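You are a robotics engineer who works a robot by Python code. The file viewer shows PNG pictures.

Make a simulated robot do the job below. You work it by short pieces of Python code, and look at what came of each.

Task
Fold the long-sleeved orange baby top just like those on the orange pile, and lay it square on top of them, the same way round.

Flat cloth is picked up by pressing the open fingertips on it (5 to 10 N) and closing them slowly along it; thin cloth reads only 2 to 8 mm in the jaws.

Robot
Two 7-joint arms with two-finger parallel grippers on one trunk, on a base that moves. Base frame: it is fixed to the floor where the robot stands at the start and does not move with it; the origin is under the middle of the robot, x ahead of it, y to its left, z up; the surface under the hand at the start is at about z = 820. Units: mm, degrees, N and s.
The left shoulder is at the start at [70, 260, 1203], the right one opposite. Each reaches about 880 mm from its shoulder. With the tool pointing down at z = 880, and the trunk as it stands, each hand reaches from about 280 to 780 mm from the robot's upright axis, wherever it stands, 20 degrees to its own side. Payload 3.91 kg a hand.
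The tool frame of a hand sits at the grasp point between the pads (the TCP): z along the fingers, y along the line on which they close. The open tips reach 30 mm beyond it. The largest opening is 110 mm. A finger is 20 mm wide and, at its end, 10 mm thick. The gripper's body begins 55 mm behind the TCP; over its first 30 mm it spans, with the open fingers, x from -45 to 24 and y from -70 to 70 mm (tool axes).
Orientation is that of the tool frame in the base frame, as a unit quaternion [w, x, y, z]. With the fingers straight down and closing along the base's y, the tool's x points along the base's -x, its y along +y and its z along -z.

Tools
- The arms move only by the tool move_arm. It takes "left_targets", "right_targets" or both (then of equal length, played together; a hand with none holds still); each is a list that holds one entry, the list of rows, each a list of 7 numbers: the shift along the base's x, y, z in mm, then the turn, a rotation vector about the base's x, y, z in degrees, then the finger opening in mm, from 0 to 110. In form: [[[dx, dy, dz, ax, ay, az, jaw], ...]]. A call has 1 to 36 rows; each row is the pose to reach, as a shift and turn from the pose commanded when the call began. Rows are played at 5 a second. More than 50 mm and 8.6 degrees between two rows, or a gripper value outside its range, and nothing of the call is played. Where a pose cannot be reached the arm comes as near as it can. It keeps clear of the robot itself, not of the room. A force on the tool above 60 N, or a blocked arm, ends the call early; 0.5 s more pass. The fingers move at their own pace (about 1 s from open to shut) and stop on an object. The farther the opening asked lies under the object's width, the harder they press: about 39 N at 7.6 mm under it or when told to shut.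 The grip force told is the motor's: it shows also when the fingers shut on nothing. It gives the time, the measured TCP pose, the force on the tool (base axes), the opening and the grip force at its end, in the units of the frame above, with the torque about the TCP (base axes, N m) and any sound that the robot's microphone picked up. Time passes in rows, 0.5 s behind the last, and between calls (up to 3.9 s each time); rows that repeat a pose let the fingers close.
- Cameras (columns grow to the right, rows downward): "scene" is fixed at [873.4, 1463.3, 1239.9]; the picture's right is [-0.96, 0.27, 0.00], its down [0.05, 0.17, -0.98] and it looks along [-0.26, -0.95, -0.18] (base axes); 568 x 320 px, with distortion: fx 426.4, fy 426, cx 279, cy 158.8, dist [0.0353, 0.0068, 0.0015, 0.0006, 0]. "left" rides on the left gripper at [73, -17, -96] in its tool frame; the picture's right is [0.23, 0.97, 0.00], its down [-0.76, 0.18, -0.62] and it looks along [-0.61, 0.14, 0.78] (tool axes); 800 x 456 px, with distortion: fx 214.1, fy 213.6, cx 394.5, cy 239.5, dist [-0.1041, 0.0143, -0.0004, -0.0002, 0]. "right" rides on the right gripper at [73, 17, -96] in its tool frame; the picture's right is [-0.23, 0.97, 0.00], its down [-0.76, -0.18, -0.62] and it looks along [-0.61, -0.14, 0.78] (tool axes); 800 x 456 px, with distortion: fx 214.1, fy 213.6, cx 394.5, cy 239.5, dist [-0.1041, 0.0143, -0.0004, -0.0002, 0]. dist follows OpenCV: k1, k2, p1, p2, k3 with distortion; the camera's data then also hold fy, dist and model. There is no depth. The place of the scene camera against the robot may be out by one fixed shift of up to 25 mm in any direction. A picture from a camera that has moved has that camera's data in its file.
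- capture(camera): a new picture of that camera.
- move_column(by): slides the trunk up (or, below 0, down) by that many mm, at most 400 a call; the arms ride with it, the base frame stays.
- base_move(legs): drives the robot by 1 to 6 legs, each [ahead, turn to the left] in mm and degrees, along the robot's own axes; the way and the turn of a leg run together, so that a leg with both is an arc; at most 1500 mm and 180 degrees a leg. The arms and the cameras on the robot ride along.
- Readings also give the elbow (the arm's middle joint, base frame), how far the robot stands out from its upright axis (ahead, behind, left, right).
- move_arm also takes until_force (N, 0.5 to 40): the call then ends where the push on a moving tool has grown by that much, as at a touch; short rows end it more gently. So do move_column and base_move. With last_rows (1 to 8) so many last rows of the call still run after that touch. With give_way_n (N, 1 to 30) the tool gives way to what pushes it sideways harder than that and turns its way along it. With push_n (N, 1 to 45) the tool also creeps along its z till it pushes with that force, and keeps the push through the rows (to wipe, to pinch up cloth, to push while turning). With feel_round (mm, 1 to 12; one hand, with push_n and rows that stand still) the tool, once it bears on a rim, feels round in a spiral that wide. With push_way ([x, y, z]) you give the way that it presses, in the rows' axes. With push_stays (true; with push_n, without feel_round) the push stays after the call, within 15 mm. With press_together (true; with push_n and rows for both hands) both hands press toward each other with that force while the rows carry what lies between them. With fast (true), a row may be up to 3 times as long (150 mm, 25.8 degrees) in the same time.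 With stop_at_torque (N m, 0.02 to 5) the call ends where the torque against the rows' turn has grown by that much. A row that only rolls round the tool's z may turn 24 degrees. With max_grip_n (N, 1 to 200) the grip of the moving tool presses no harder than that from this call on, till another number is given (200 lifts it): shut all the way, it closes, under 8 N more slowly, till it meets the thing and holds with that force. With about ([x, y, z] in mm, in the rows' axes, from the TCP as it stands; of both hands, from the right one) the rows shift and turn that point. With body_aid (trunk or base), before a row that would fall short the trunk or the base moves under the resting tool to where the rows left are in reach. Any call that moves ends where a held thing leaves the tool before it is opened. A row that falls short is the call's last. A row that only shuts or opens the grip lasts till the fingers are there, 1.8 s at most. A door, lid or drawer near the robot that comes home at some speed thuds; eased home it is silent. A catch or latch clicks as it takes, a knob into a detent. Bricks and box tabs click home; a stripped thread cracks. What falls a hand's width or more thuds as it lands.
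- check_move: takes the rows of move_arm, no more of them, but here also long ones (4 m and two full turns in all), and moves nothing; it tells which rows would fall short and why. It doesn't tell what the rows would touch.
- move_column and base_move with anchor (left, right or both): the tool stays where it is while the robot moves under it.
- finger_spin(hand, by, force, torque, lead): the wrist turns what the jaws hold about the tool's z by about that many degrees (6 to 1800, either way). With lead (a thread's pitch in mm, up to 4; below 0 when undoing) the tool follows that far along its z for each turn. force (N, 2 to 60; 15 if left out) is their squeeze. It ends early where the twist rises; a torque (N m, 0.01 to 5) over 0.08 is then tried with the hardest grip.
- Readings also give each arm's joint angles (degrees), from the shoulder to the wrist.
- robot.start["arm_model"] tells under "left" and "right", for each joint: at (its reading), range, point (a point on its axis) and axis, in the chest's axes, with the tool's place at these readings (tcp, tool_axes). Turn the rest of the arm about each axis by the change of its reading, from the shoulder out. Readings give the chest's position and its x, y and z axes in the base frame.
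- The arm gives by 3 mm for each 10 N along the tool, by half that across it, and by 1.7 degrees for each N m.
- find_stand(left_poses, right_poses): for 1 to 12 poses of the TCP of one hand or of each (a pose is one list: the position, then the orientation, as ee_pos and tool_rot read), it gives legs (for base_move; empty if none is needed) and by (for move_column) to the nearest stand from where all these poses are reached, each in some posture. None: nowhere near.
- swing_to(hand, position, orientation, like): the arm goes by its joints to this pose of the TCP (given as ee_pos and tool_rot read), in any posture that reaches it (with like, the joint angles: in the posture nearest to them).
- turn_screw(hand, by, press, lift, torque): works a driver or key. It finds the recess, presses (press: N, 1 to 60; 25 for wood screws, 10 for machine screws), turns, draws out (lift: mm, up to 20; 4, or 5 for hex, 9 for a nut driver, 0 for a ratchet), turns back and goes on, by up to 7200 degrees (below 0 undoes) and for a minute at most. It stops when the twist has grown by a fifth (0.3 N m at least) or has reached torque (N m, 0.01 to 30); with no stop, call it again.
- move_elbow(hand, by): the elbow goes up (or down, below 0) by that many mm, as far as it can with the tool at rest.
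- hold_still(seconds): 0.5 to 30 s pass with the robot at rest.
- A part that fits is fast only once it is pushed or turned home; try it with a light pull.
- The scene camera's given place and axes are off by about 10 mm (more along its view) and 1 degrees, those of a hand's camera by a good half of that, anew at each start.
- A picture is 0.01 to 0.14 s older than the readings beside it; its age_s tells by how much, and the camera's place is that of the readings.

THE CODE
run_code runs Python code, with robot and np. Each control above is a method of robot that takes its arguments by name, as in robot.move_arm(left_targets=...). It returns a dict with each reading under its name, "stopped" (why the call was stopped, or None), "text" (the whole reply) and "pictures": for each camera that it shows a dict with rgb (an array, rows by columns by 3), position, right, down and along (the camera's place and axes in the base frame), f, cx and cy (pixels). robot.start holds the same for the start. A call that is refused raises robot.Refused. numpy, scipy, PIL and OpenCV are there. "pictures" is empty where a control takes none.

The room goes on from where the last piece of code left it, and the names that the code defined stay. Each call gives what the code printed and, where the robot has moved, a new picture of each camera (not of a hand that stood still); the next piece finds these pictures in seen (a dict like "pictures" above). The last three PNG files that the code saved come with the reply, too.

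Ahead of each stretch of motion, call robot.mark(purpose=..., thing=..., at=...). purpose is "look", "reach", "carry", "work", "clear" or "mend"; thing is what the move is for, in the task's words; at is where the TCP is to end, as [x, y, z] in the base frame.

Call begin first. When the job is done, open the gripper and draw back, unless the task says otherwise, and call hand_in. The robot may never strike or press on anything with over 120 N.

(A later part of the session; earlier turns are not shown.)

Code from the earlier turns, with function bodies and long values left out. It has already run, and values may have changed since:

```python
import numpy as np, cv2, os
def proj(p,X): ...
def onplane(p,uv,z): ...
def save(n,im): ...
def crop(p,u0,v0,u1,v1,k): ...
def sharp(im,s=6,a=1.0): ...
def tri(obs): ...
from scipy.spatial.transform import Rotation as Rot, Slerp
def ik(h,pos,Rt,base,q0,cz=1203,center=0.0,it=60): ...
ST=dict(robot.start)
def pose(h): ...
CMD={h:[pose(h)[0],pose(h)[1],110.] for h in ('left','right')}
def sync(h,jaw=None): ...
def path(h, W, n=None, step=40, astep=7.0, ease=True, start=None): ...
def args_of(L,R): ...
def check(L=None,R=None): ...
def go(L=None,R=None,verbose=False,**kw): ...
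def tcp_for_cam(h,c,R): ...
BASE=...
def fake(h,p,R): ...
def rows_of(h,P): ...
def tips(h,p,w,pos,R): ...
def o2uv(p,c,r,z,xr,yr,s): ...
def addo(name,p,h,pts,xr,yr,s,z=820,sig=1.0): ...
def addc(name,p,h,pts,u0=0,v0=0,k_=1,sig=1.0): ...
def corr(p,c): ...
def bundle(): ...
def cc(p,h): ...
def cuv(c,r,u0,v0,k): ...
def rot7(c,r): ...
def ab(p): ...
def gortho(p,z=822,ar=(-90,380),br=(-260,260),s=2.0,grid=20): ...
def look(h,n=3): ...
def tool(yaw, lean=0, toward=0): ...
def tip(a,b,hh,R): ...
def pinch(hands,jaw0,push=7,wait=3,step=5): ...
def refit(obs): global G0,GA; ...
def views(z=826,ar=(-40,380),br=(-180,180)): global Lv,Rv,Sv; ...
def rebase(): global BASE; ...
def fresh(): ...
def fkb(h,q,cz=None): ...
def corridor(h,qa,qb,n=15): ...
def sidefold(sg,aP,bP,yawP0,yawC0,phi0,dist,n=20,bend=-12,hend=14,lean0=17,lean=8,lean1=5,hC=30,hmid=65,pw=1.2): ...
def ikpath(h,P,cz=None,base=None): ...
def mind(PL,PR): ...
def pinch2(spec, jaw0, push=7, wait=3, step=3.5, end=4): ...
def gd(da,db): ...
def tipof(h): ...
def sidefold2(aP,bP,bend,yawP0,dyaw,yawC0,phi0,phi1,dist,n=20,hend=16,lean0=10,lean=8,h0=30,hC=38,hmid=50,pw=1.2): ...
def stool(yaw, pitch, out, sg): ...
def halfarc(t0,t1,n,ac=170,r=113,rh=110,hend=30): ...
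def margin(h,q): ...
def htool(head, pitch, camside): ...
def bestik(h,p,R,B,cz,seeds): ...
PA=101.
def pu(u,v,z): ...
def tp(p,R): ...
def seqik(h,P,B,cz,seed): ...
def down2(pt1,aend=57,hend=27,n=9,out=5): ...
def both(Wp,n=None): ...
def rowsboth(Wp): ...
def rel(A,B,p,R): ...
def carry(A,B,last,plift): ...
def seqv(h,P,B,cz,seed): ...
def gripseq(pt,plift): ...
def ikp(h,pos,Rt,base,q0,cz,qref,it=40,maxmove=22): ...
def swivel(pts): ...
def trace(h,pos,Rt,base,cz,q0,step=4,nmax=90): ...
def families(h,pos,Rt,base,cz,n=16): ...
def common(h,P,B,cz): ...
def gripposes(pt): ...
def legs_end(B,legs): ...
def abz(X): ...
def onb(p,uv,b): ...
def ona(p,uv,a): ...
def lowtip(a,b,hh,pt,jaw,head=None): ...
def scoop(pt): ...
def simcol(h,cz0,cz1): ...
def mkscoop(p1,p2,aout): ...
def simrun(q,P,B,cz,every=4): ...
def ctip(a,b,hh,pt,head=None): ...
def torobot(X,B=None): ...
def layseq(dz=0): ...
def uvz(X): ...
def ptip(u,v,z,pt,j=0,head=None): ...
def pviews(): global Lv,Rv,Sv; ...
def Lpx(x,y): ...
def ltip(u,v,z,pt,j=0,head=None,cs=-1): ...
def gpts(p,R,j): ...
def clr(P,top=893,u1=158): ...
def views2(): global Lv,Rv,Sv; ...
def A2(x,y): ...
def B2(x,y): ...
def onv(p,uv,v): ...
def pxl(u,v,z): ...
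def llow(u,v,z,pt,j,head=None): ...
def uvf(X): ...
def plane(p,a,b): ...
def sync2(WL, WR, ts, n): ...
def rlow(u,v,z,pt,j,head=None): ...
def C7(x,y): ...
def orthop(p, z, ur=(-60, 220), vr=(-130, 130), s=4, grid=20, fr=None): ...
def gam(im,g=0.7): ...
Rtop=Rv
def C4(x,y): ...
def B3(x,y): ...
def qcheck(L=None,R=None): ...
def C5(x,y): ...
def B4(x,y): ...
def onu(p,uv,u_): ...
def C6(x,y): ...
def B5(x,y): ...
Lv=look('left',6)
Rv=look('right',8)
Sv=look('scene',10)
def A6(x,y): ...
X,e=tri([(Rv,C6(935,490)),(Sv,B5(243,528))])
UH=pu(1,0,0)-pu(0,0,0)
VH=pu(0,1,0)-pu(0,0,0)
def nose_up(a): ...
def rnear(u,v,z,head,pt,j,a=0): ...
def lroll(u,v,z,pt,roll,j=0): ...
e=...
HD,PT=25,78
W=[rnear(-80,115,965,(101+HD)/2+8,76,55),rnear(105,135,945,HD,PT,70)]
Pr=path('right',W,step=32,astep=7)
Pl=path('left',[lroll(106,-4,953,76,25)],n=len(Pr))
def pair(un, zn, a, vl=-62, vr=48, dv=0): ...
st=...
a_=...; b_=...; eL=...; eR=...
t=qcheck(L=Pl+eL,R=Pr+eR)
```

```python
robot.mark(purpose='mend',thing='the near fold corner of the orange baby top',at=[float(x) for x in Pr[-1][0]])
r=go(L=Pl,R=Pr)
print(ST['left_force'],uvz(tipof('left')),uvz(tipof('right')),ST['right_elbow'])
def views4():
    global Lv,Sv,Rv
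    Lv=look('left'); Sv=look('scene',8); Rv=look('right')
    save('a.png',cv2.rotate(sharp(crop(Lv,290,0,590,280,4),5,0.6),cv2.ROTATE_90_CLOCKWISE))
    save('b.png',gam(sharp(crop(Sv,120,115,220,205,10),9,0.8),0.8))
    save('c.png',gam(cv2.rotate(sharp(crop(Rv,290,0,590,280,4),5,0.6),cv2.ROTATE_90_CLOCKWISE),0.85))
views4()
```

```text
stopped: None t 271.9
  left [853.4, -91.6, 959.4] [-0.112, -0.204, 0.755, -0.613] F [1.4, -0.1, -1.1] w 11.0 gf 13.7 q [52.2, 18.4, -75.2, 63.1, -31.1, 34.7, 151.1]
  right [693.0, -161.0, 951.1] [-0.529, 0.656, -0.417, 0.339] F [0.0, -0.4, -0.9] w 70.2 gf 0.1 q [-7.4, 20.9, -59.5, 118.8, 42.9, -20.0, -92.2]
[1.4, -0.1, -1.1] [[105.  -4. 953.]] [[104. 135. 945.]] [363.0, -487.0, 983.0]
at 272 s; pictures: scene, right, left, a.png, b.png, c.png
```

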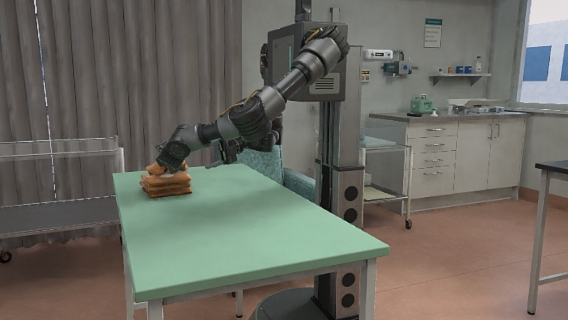

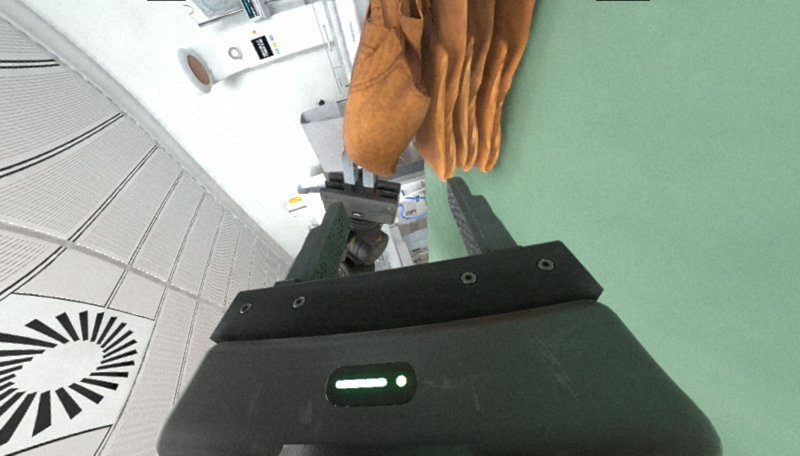

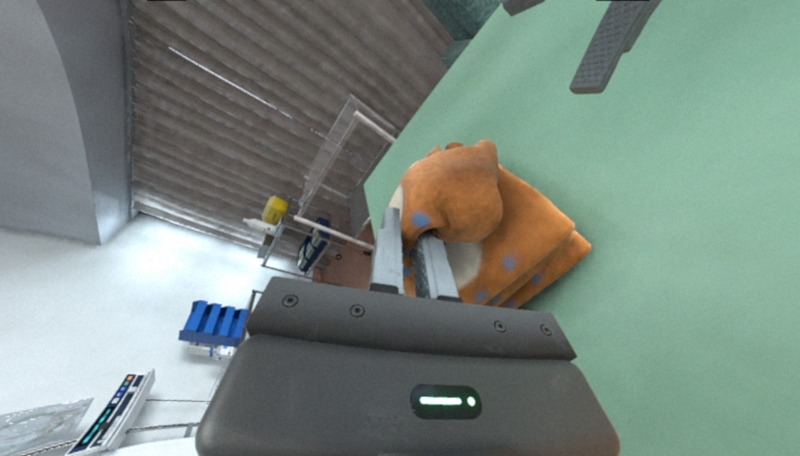

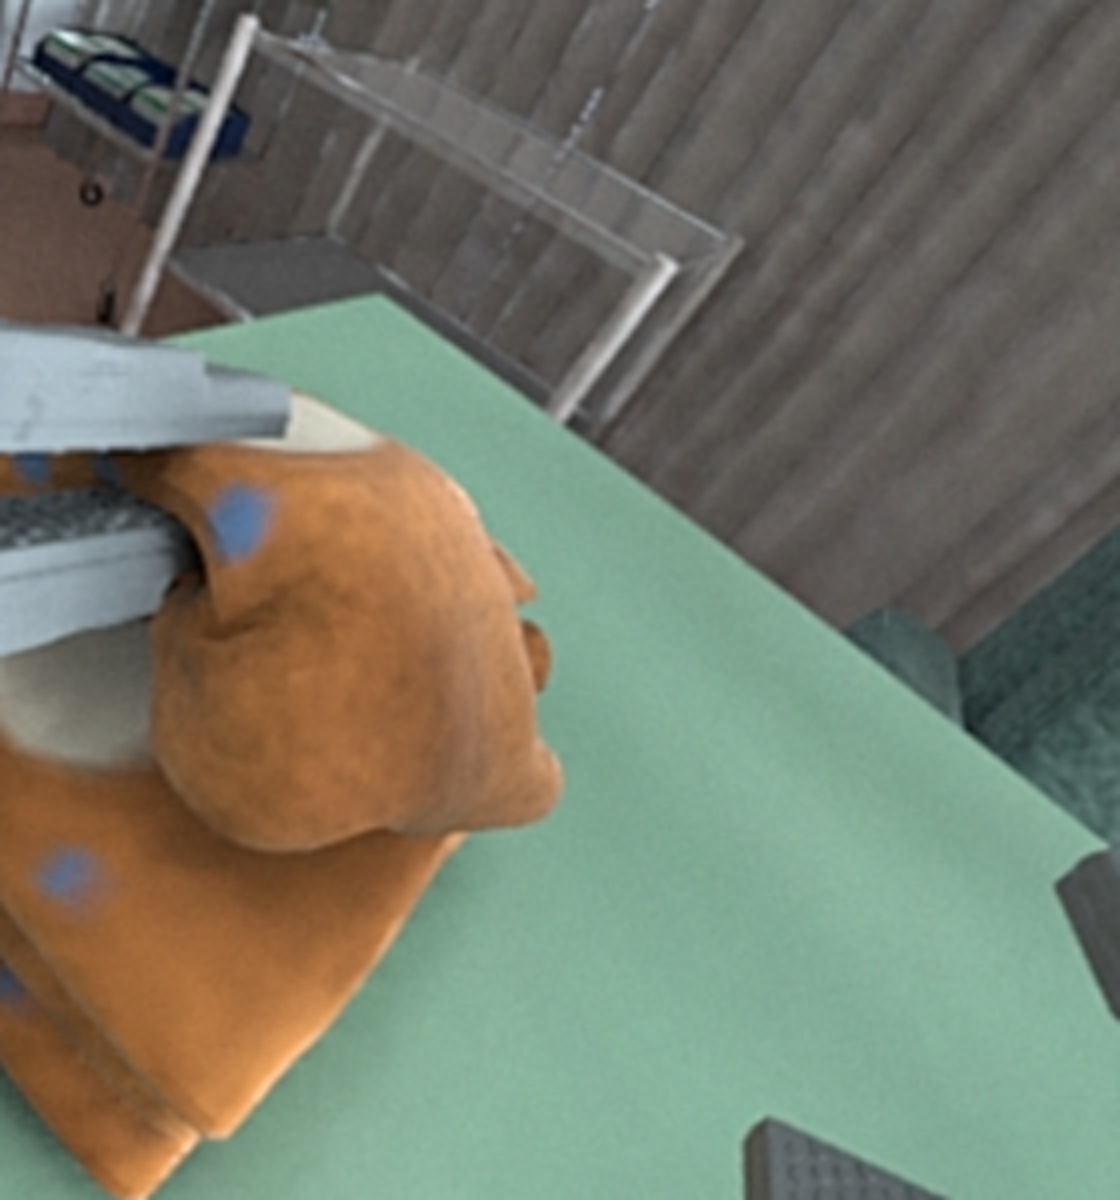

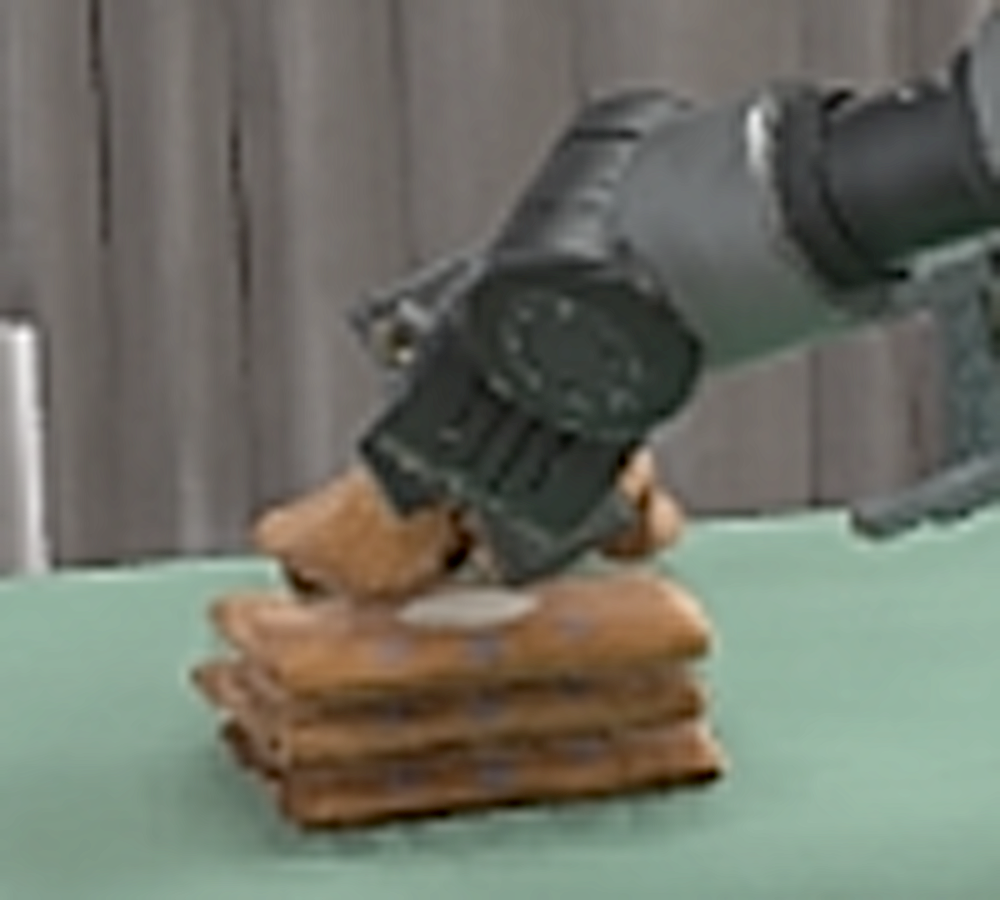

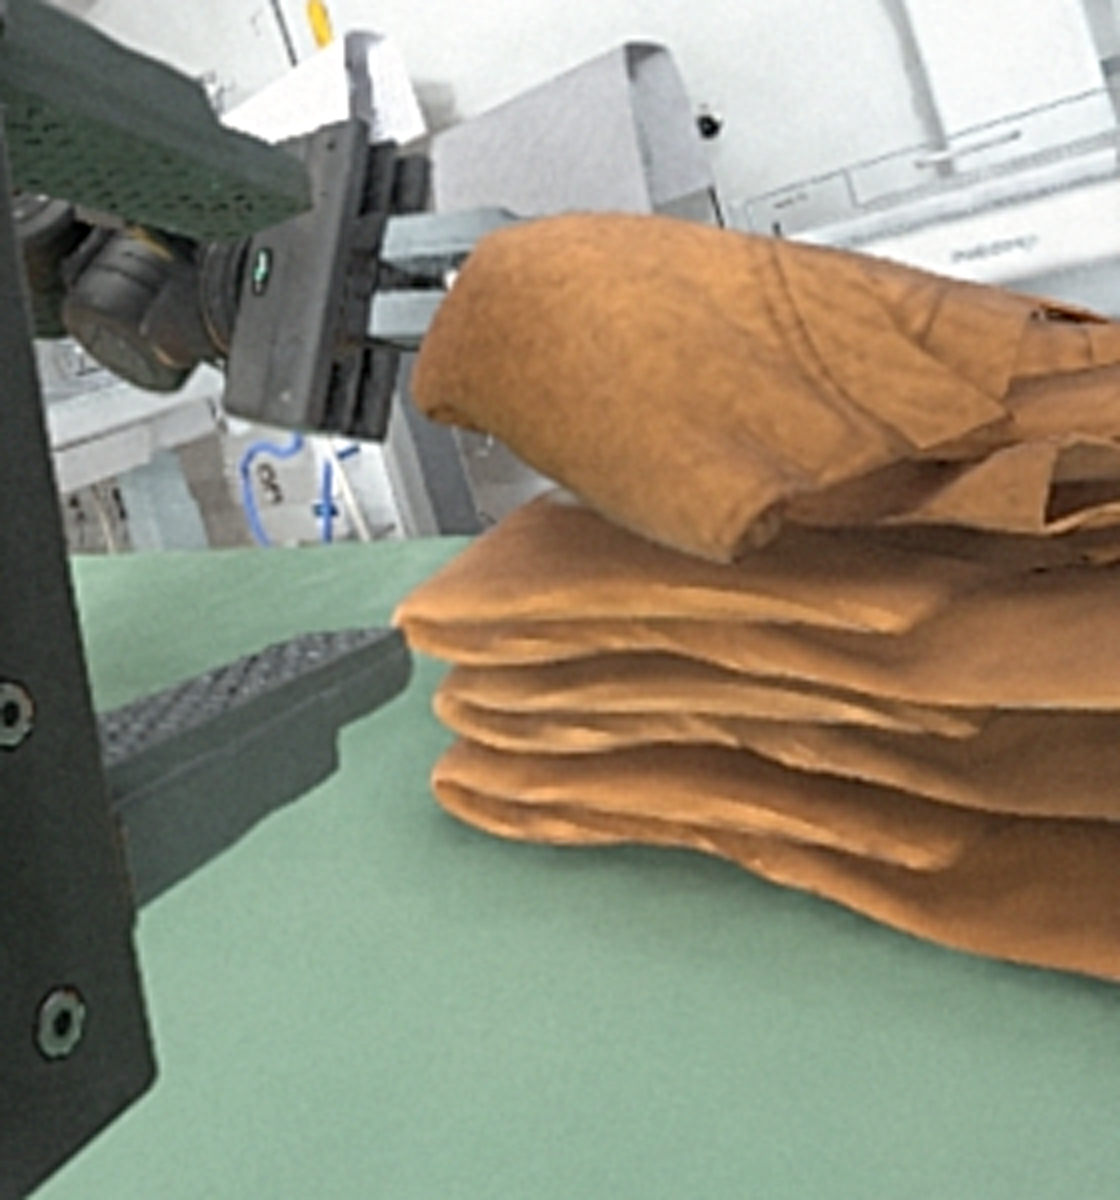

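```python
print(uvz(Lv['position']),uvz(Rv['position']))
for nm,a,b in (('shoulder',(552,815),(735,560)),('corner',(275,850),(437,418)),('corner2',(215,820),(425,410)),('corner3',(160,720),(415,385))):
    X,e=tri([(Lv,A2(*a)),(Rv,A2(*b))]); print(nm,uvz(X),e)
def draw(p,pts,im,k=4):
    im=im.copy()
    for (u,v,z) in pts:
        q=proj(p,pu(u,v,z))[0]; x,y=int((280-q[1]-.5)*4),int((q[0]+.5-290)*4)
        cv2.circle(im,(x,y),4,(255,0,0),-1); cv2.putText(im,f'{u},{v},{z}',(x+5,y),0,0.45,(255,255,255),1,cv2.LINE_AA)
    return im
Lv=look('left',8); Rv=look('right',8)
save('a.png',gam(cv2.rotate(sharp(crop(Lv,390,125,515,255,9),9,0.9),cv2.ROTATE_90_CLOCKWISE),0.75))
save('c.png',gam(cv2.rotate(sharp(crop(Rv,330,0,460,190,7),7,0.9),cv2.ROTATE_90_CLOCKWISE),0.85))
```

```text
[[ 225.   46. 1039.]] [[  6. 245. 957.]]
shoulder [[ 59.  86. 901.]] [array([2.5, 0.5]), array([-2.5, -2. ])]
corner [[139.  46. 929.]] [array([0.3, 0.1]), array([-0.1, -0.1])]
corner2 [[146.  38. 931.]] [array([2.6, 0.6]), array([-1. , -0.8])]
corner3 [[152.  26. 940.]] [array([9.2, 2.5]), array([-3.5, -2.5])]
at 272 s; pictures: a.png, c.png
```

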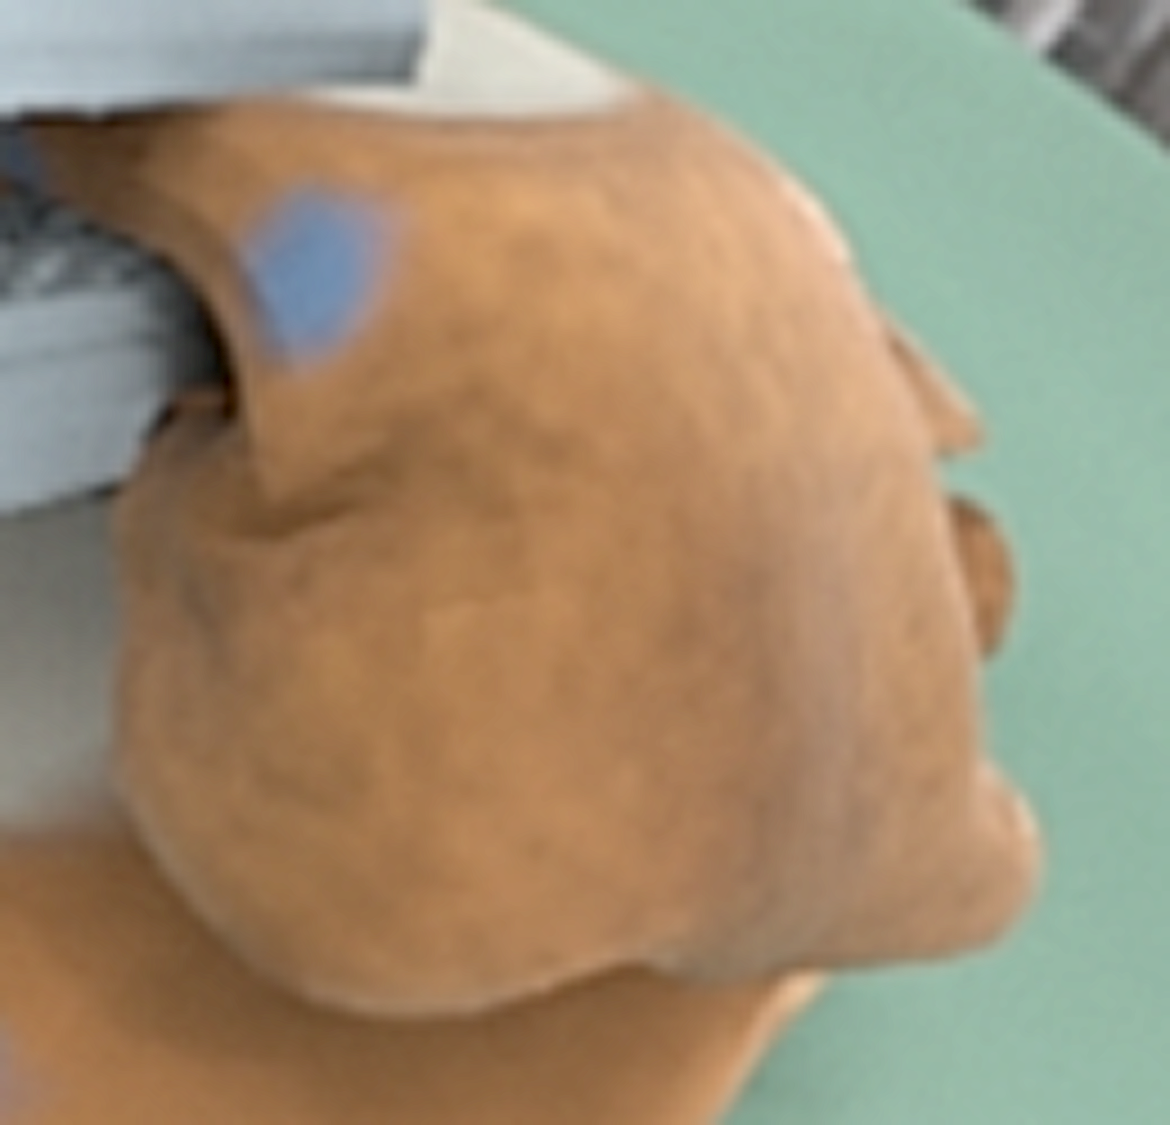

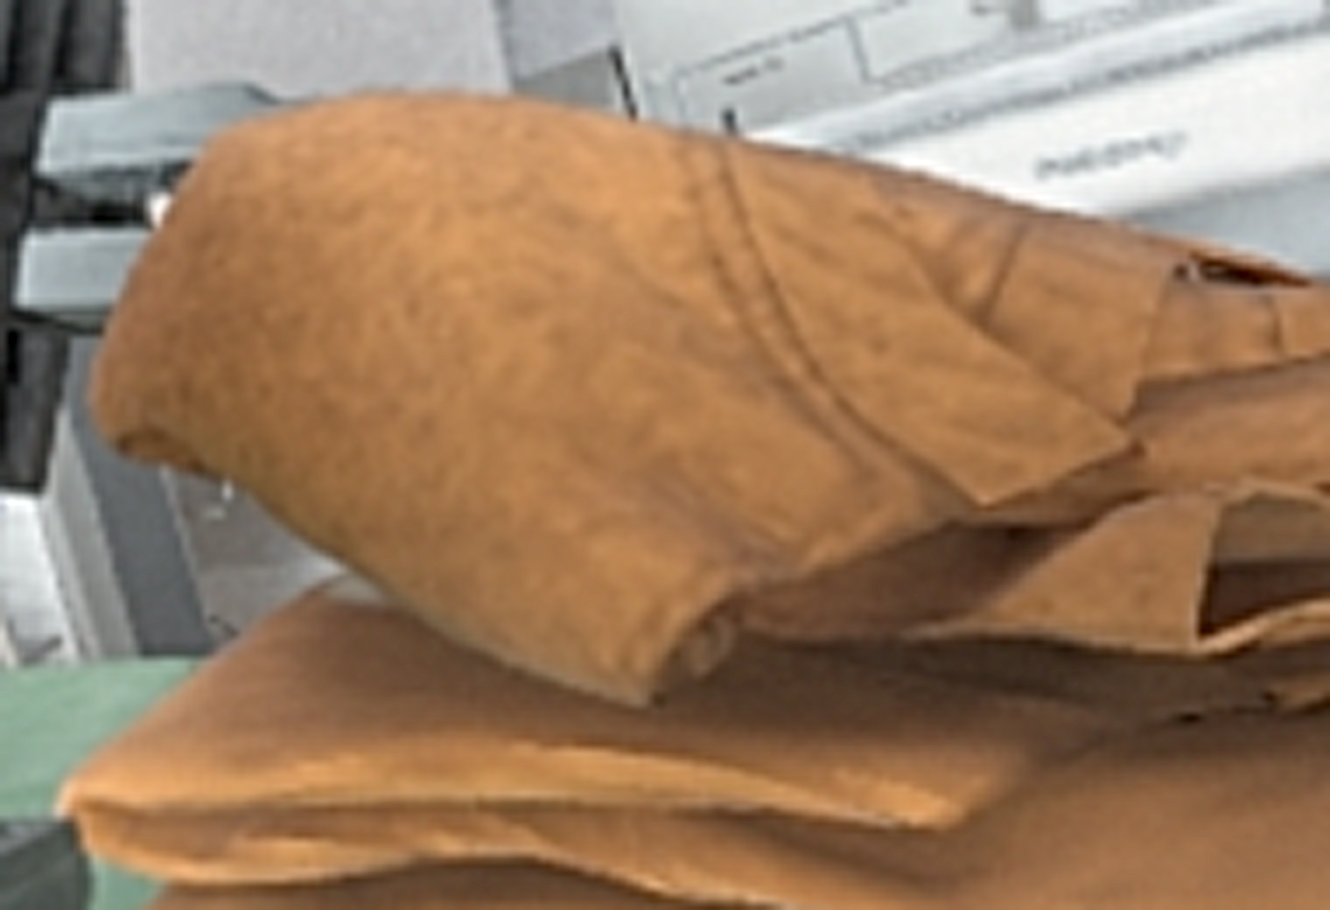

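```python
def rnl(u,v,z,pt,j,head=None,a=0):
    R=nose_up(a)*htool(HD if head is None else head,pt,-1); return (pu(u,v,z)-R.apply([0,j/2,30]),R,j)
P=path('right',[rnl(113,88,914,83,100),rnl(131,14,913,84,100)],step=14)
t=qcheck(R=P); print(len(P),t,clr(P))
print([int(np.linalg.norm(gpts(CMD['left'][0],CMD['left'][1],12)[:,None]-gpts(*b)[None],axis=2).min()) for b in P])
if 'short' not in t:
    robot.mark(purpose='reach',thing='the near fold corner of the orange baby top',at=[float(x) for x in P[-1][0]])
    r=go(R=P)
    print(ST['right_force'],uvz(tipof('right')))
    views4()
```

```text
13 every row is in reach [(56, 76), (50, 78), (39, 82), (29, 83), (18, 83), (11, 81), (11, 81), (7, 81), (7, 81), (6, 80), (6, 80), (6, 80), (5, 79)]
[118, 113, 106, 97, 87, 76, 65, 54, 44, 36, 32, 30, 29]
stopped: None t 275.3
  left [853.4, -91.5, 959.5] [-0.112, -0.204, 0.755, -0.613] F [1.4, 0.0, -1.1] w 11.0 gf 14.6 q [52.2, 18.4, -75.2, 63.1, -31.1, 34.6, 151.1]
  right [810.7, -109.8, 966.1] [-0.564, 0.626, -0.401, 0.359] F [0.2, 0.0, -1.4] w 100.3 gf 0.1 q [7.6, 13.0, -55.3, 102.4, 34.8, -18.9, -82.0]
[0.2, 0.0, -1.4] [[132.   9. 963.]]
at 277 s; pictures: scene, right, a.png, b.png, c.png
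```

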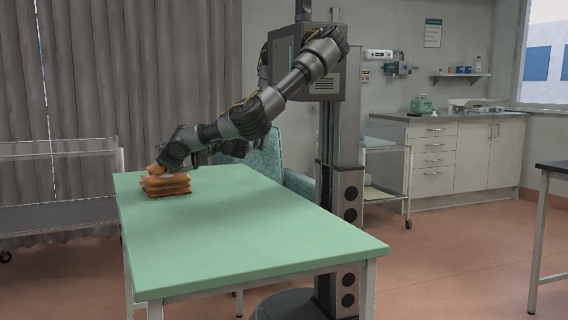

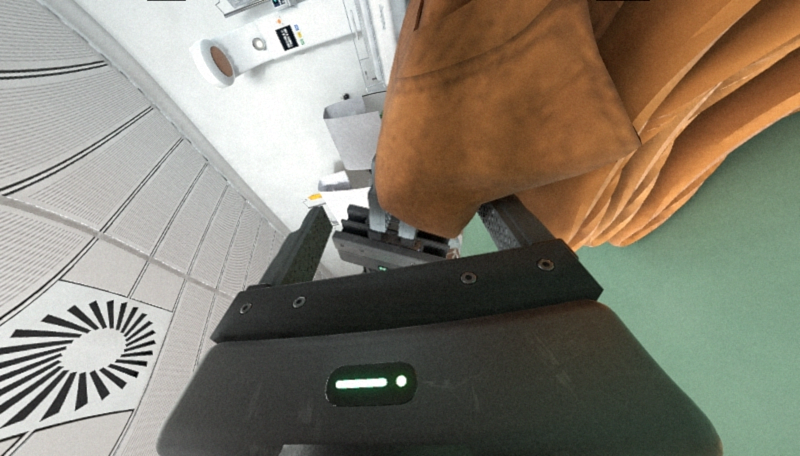

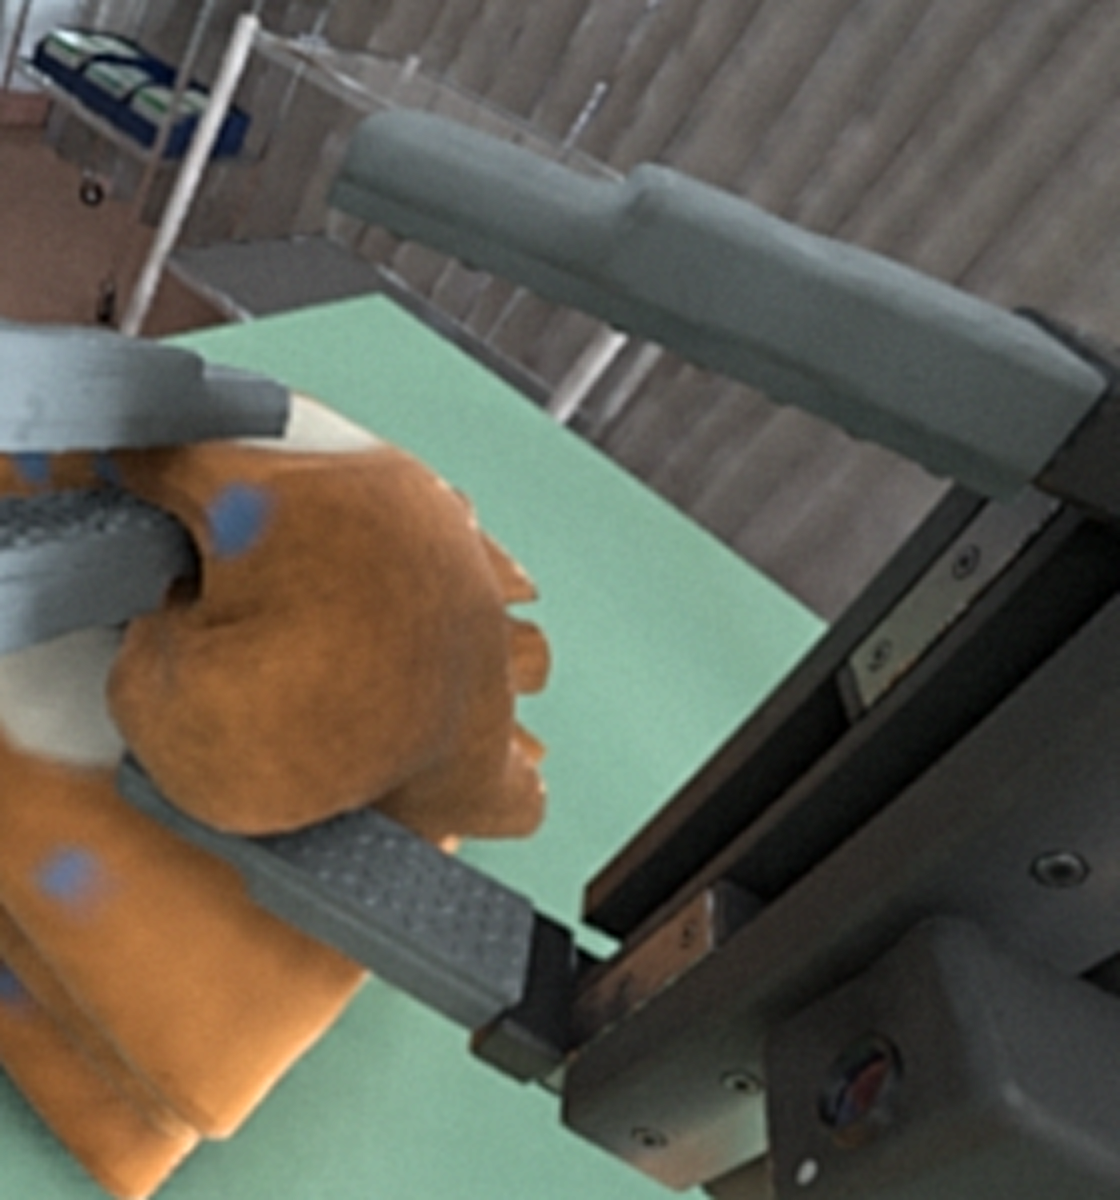

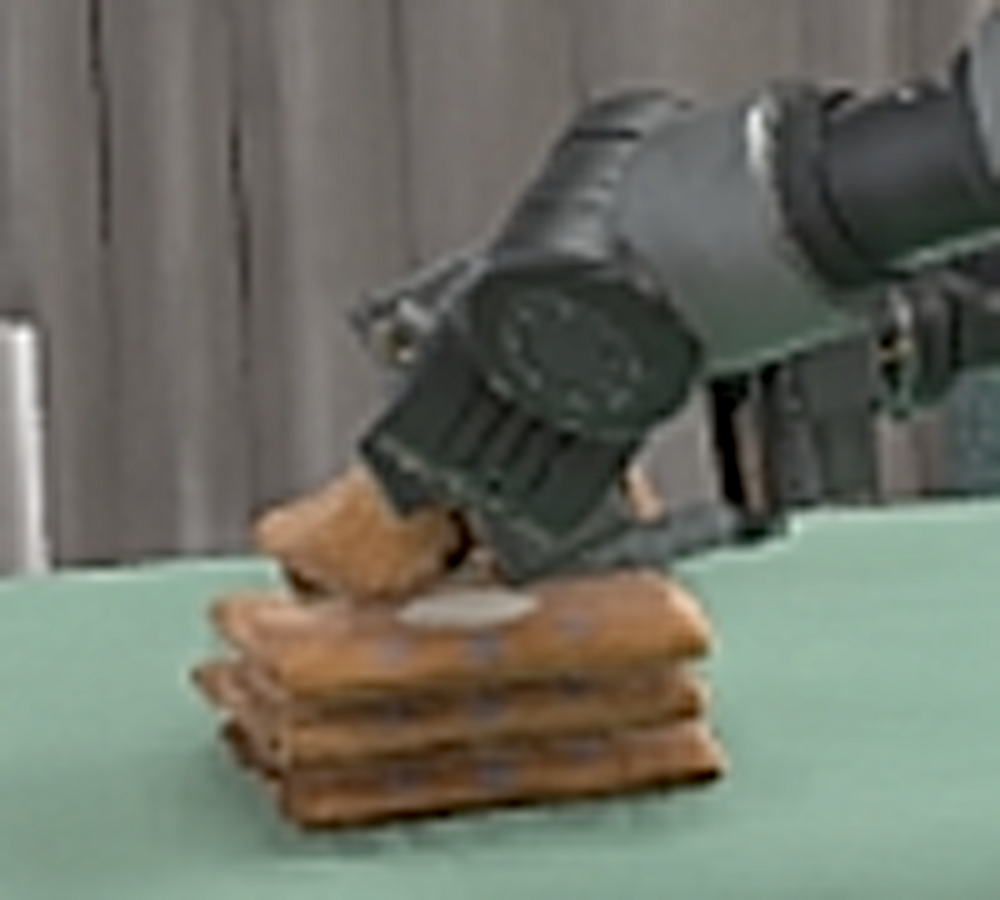

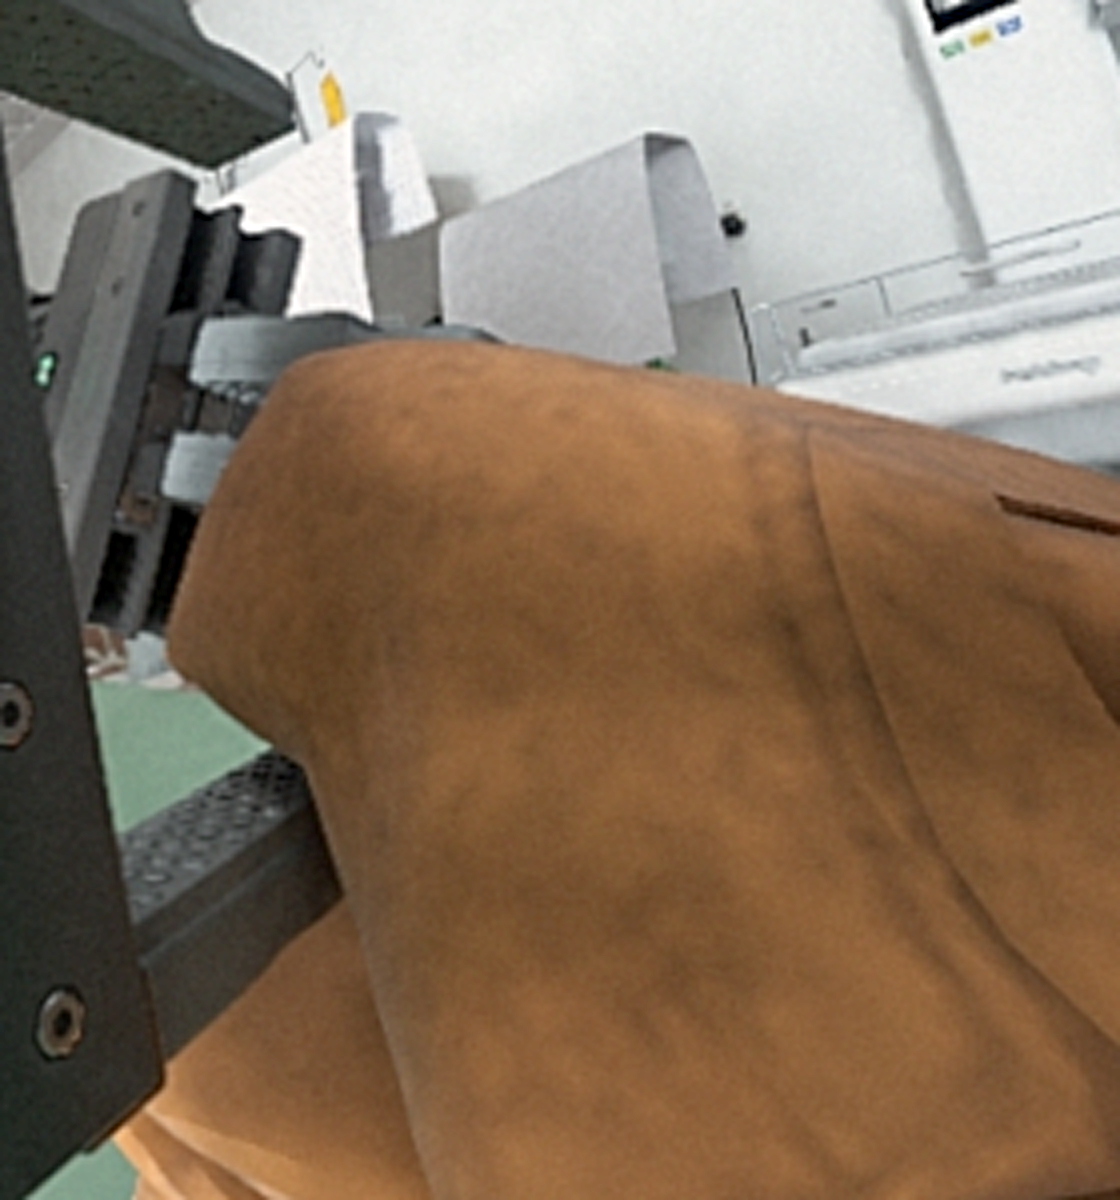

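```python
WR=[rnl(127,29,918,84,100),rnl(123,42,930,85,96),rnl(121,49,945,86,90)]
WL=[lroll(106,-4,953,76,21),lroll(106,-4,953,77,13),lroll(106,-4,953,78,4)]
PLl,PRr=sync2(WL,WR,[1,2,3],10)
t=qcheck(L=PLl,R=PRr); print(t)
if 'short' not in t:
    robot.mark(purpose='work',thing='the near fold corner of the orange baby top',at=[float(x) for x in PRr[-1][0]])
    r=go(L=PLl,R=PRr)
    print(ST['right_force'],uvz(tipof('right')))
    views4()
```

```text
every row is in reach
stopped: None t 281.0
  left [850.8, -91.8, 959.1] [0.033, -0.096, 0.772, -0.628] F [1.4, -0.2, -0.4] w 11.0 gf 13.8 q [51.0, 21.4, -79.0, 70.1, -19.9, 29.1, 137.0]
  right [776.5, -128.2, 991.9] [-0.573, 0.618, -0.395, 0.365] F [0.1, 0.1, -1.3] w 90.2 gf 0.3 q [3.4, 15.8, -55.9, 111.9, 37.7, -19.7, -87.1]
[0.1, 0.1, -1.3] [[120.  46. 990.]]
at 281 s; pictures: scene, right, left, a.png, b.png, c.png
```

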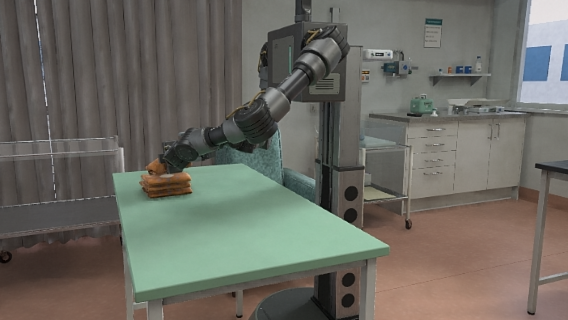

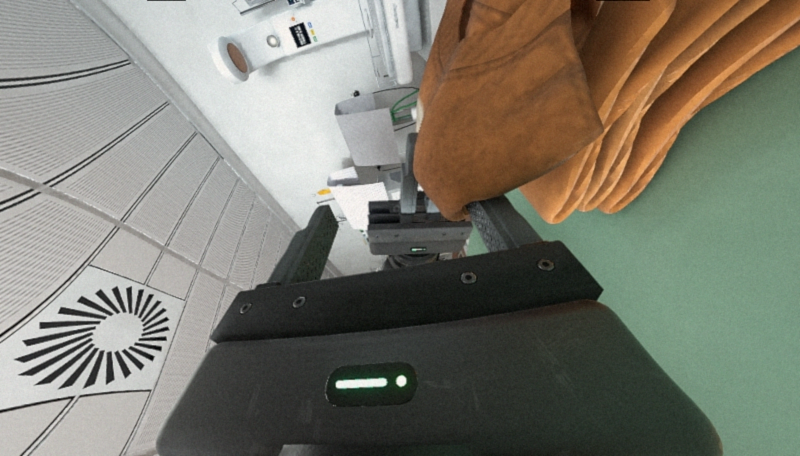

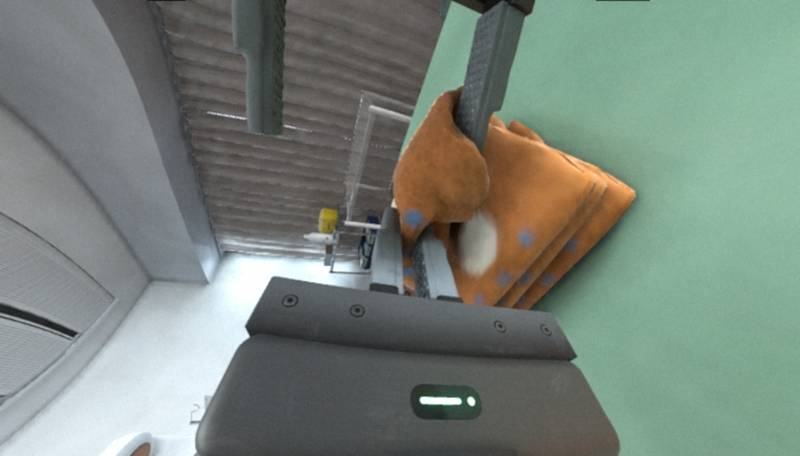

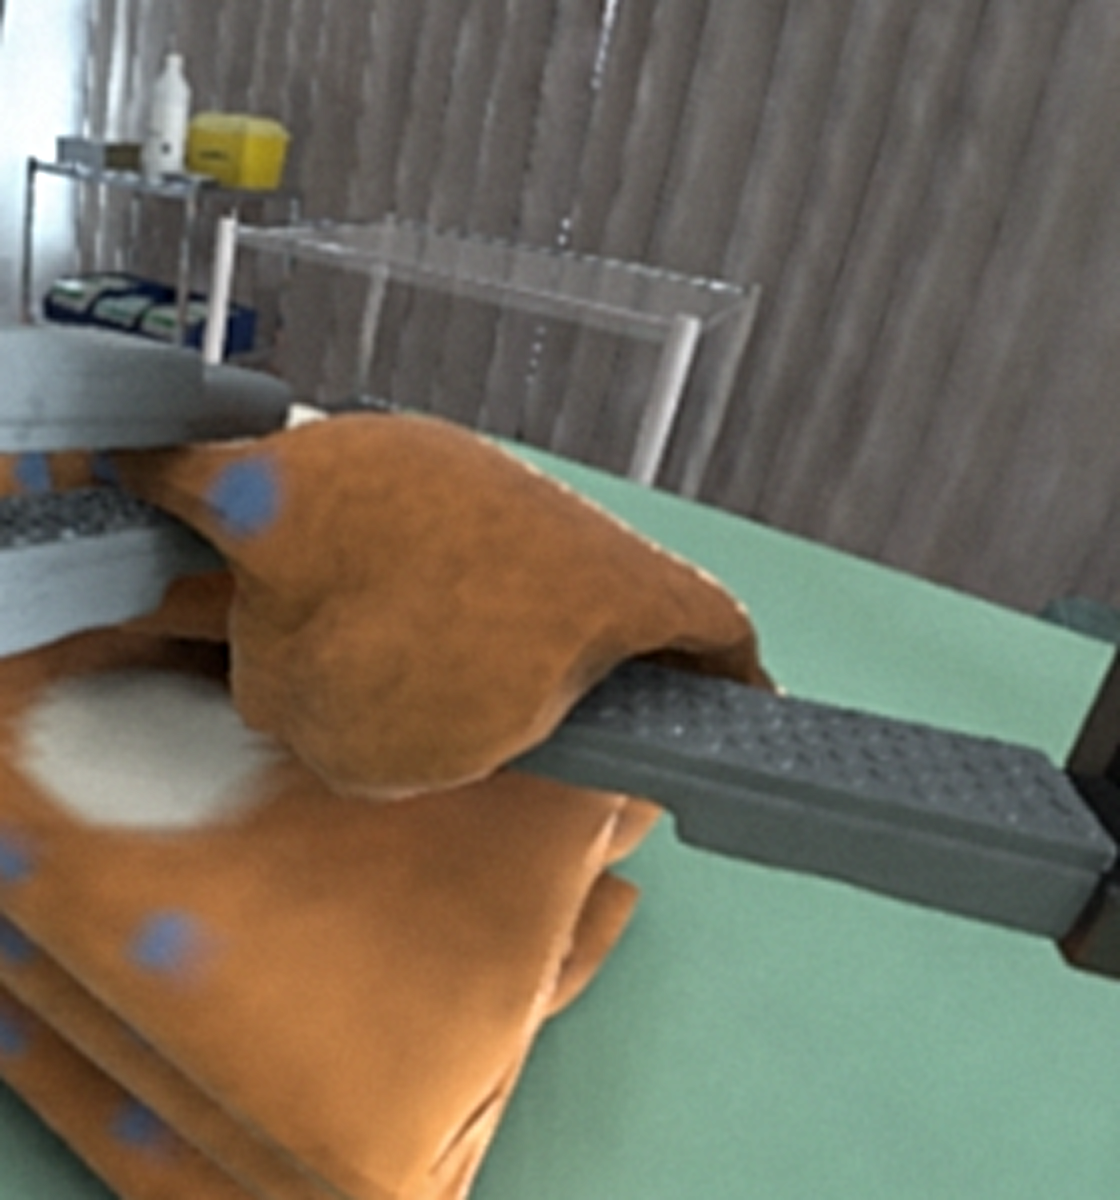

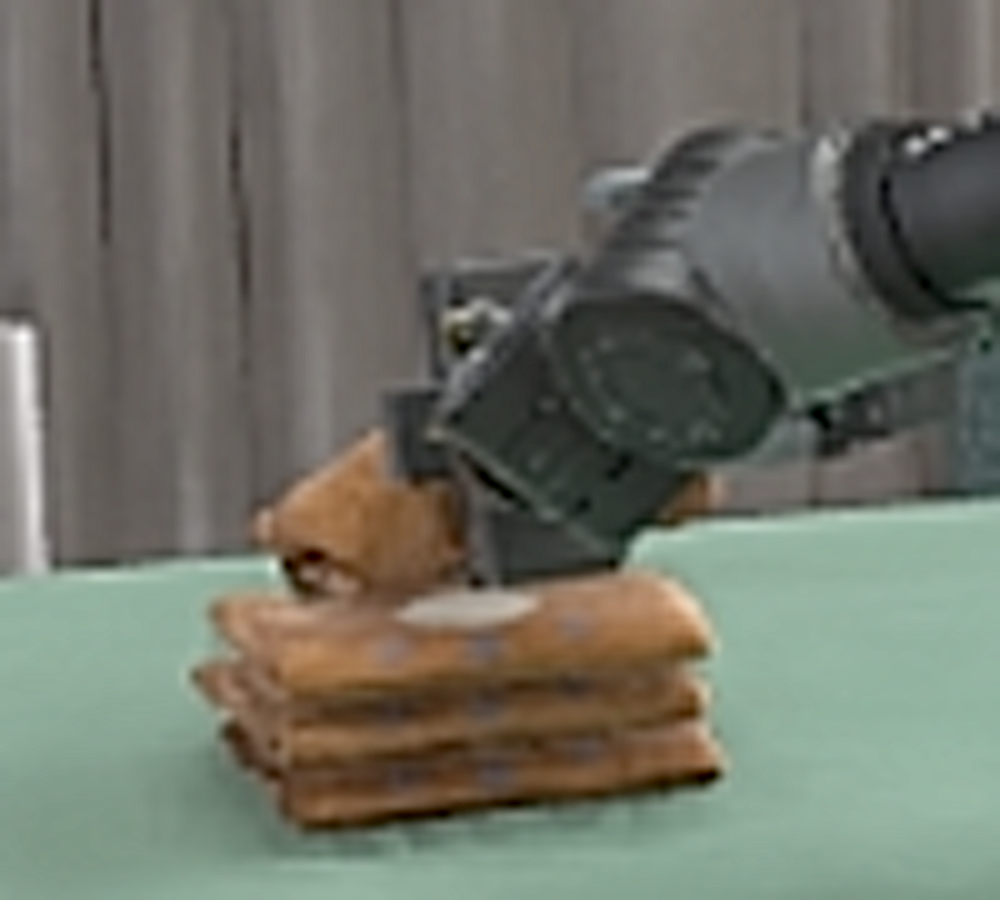

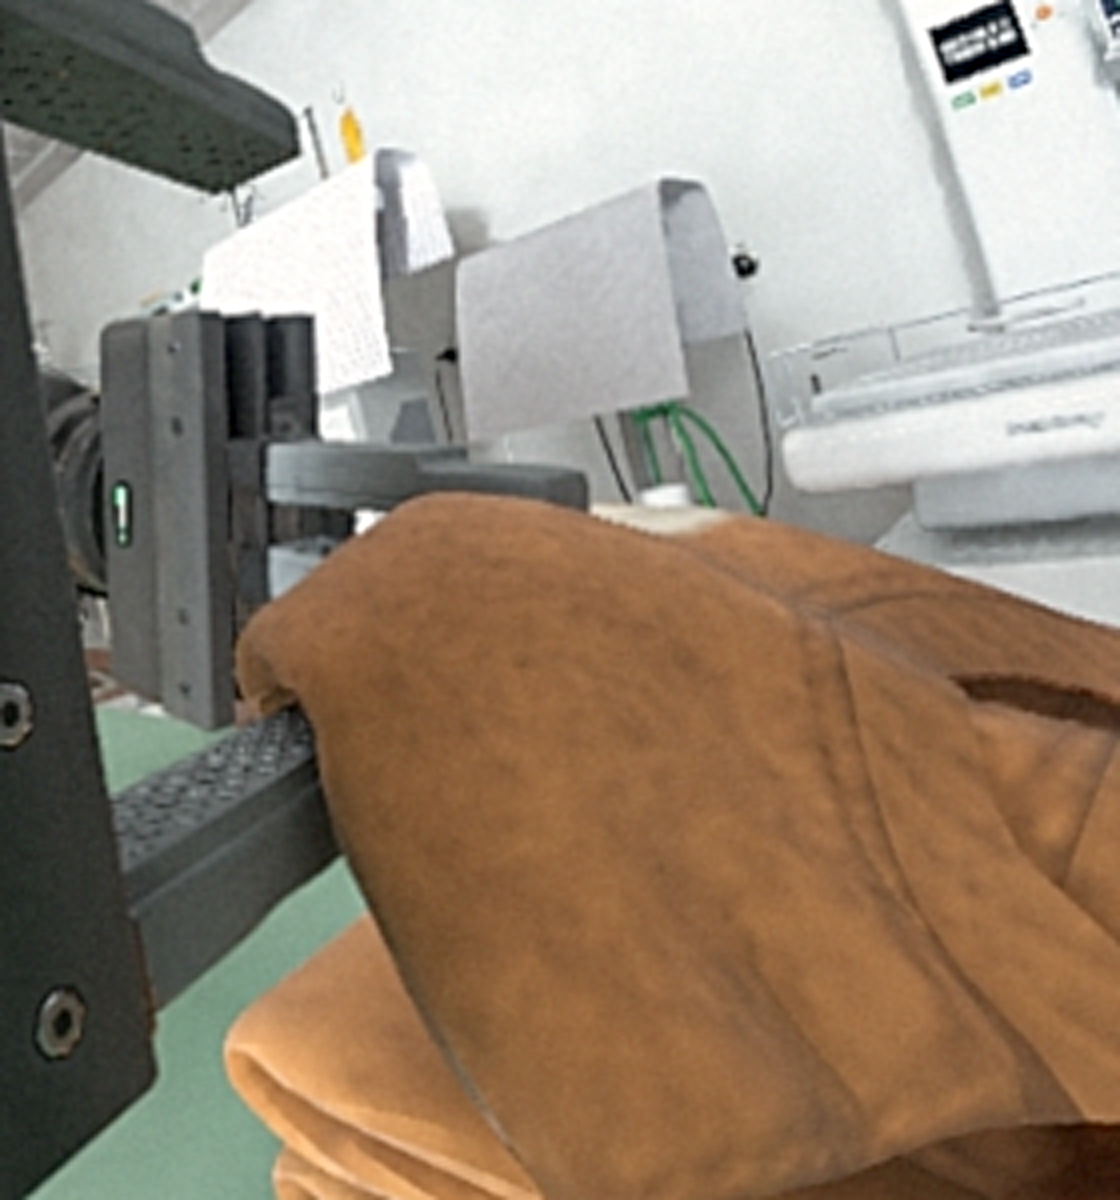

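```python
print(uvz(Lv['position']),uvz(Rv['position']))
for nm,a,b in (('c1',(390,798),(262,715)),('c2',(340,790),(245,700)),('c3',(450,785),(290,700)),('c4',(330,700),(238,650)),('edge on pad',(640,660),(312,735))):
    X,e=tri([(Lv,A2(*a)),(Rv,A2(*b))]); print(nm,uvz(X),e)
print('dot',onv(Lv,A2(243,497),20))
Lv=look('left',8); Rv=look('right',8)
save('a.png',gam(cv2.rotate(sharp(crop(Lv,385,85,505,255,7),7,0.9),cv2.ROTATE_90_CLOCKWISE),0.7))
save('c.png',gam(cv2.rotate(sharp(crop(Rv,400,160,500,250,10),9,0.9),cv2.ROTATE_90_CLOCKWISE),0.7))
```

```text
[[ 227.   73. 1011.]] [[ 22. 156. 983.]]
c1 [[145.  50. 938.]] [array([-0.5,  0.1]), array([0.2, 0.2])]
c2 [[151.  47. 941.]] [array([ 1.7, -0.5]), array([-0.8, -0.6])]
c3 [[137.  53. 940.]] [array([-6.3,  2. ]), array([3.5, 2.5])]
c4 [[152.  44. 951.]] [array([ 4.4, -1.1]), array([-2.1, -1.2])]
edge on pad [[109.  70. 947.]] [array([ 4.4, -1.8]), array([-3.8, -2.3])]
dot [138.0, 20.0, 965.0]
at 281 s; pictures: a.png, c.png
```

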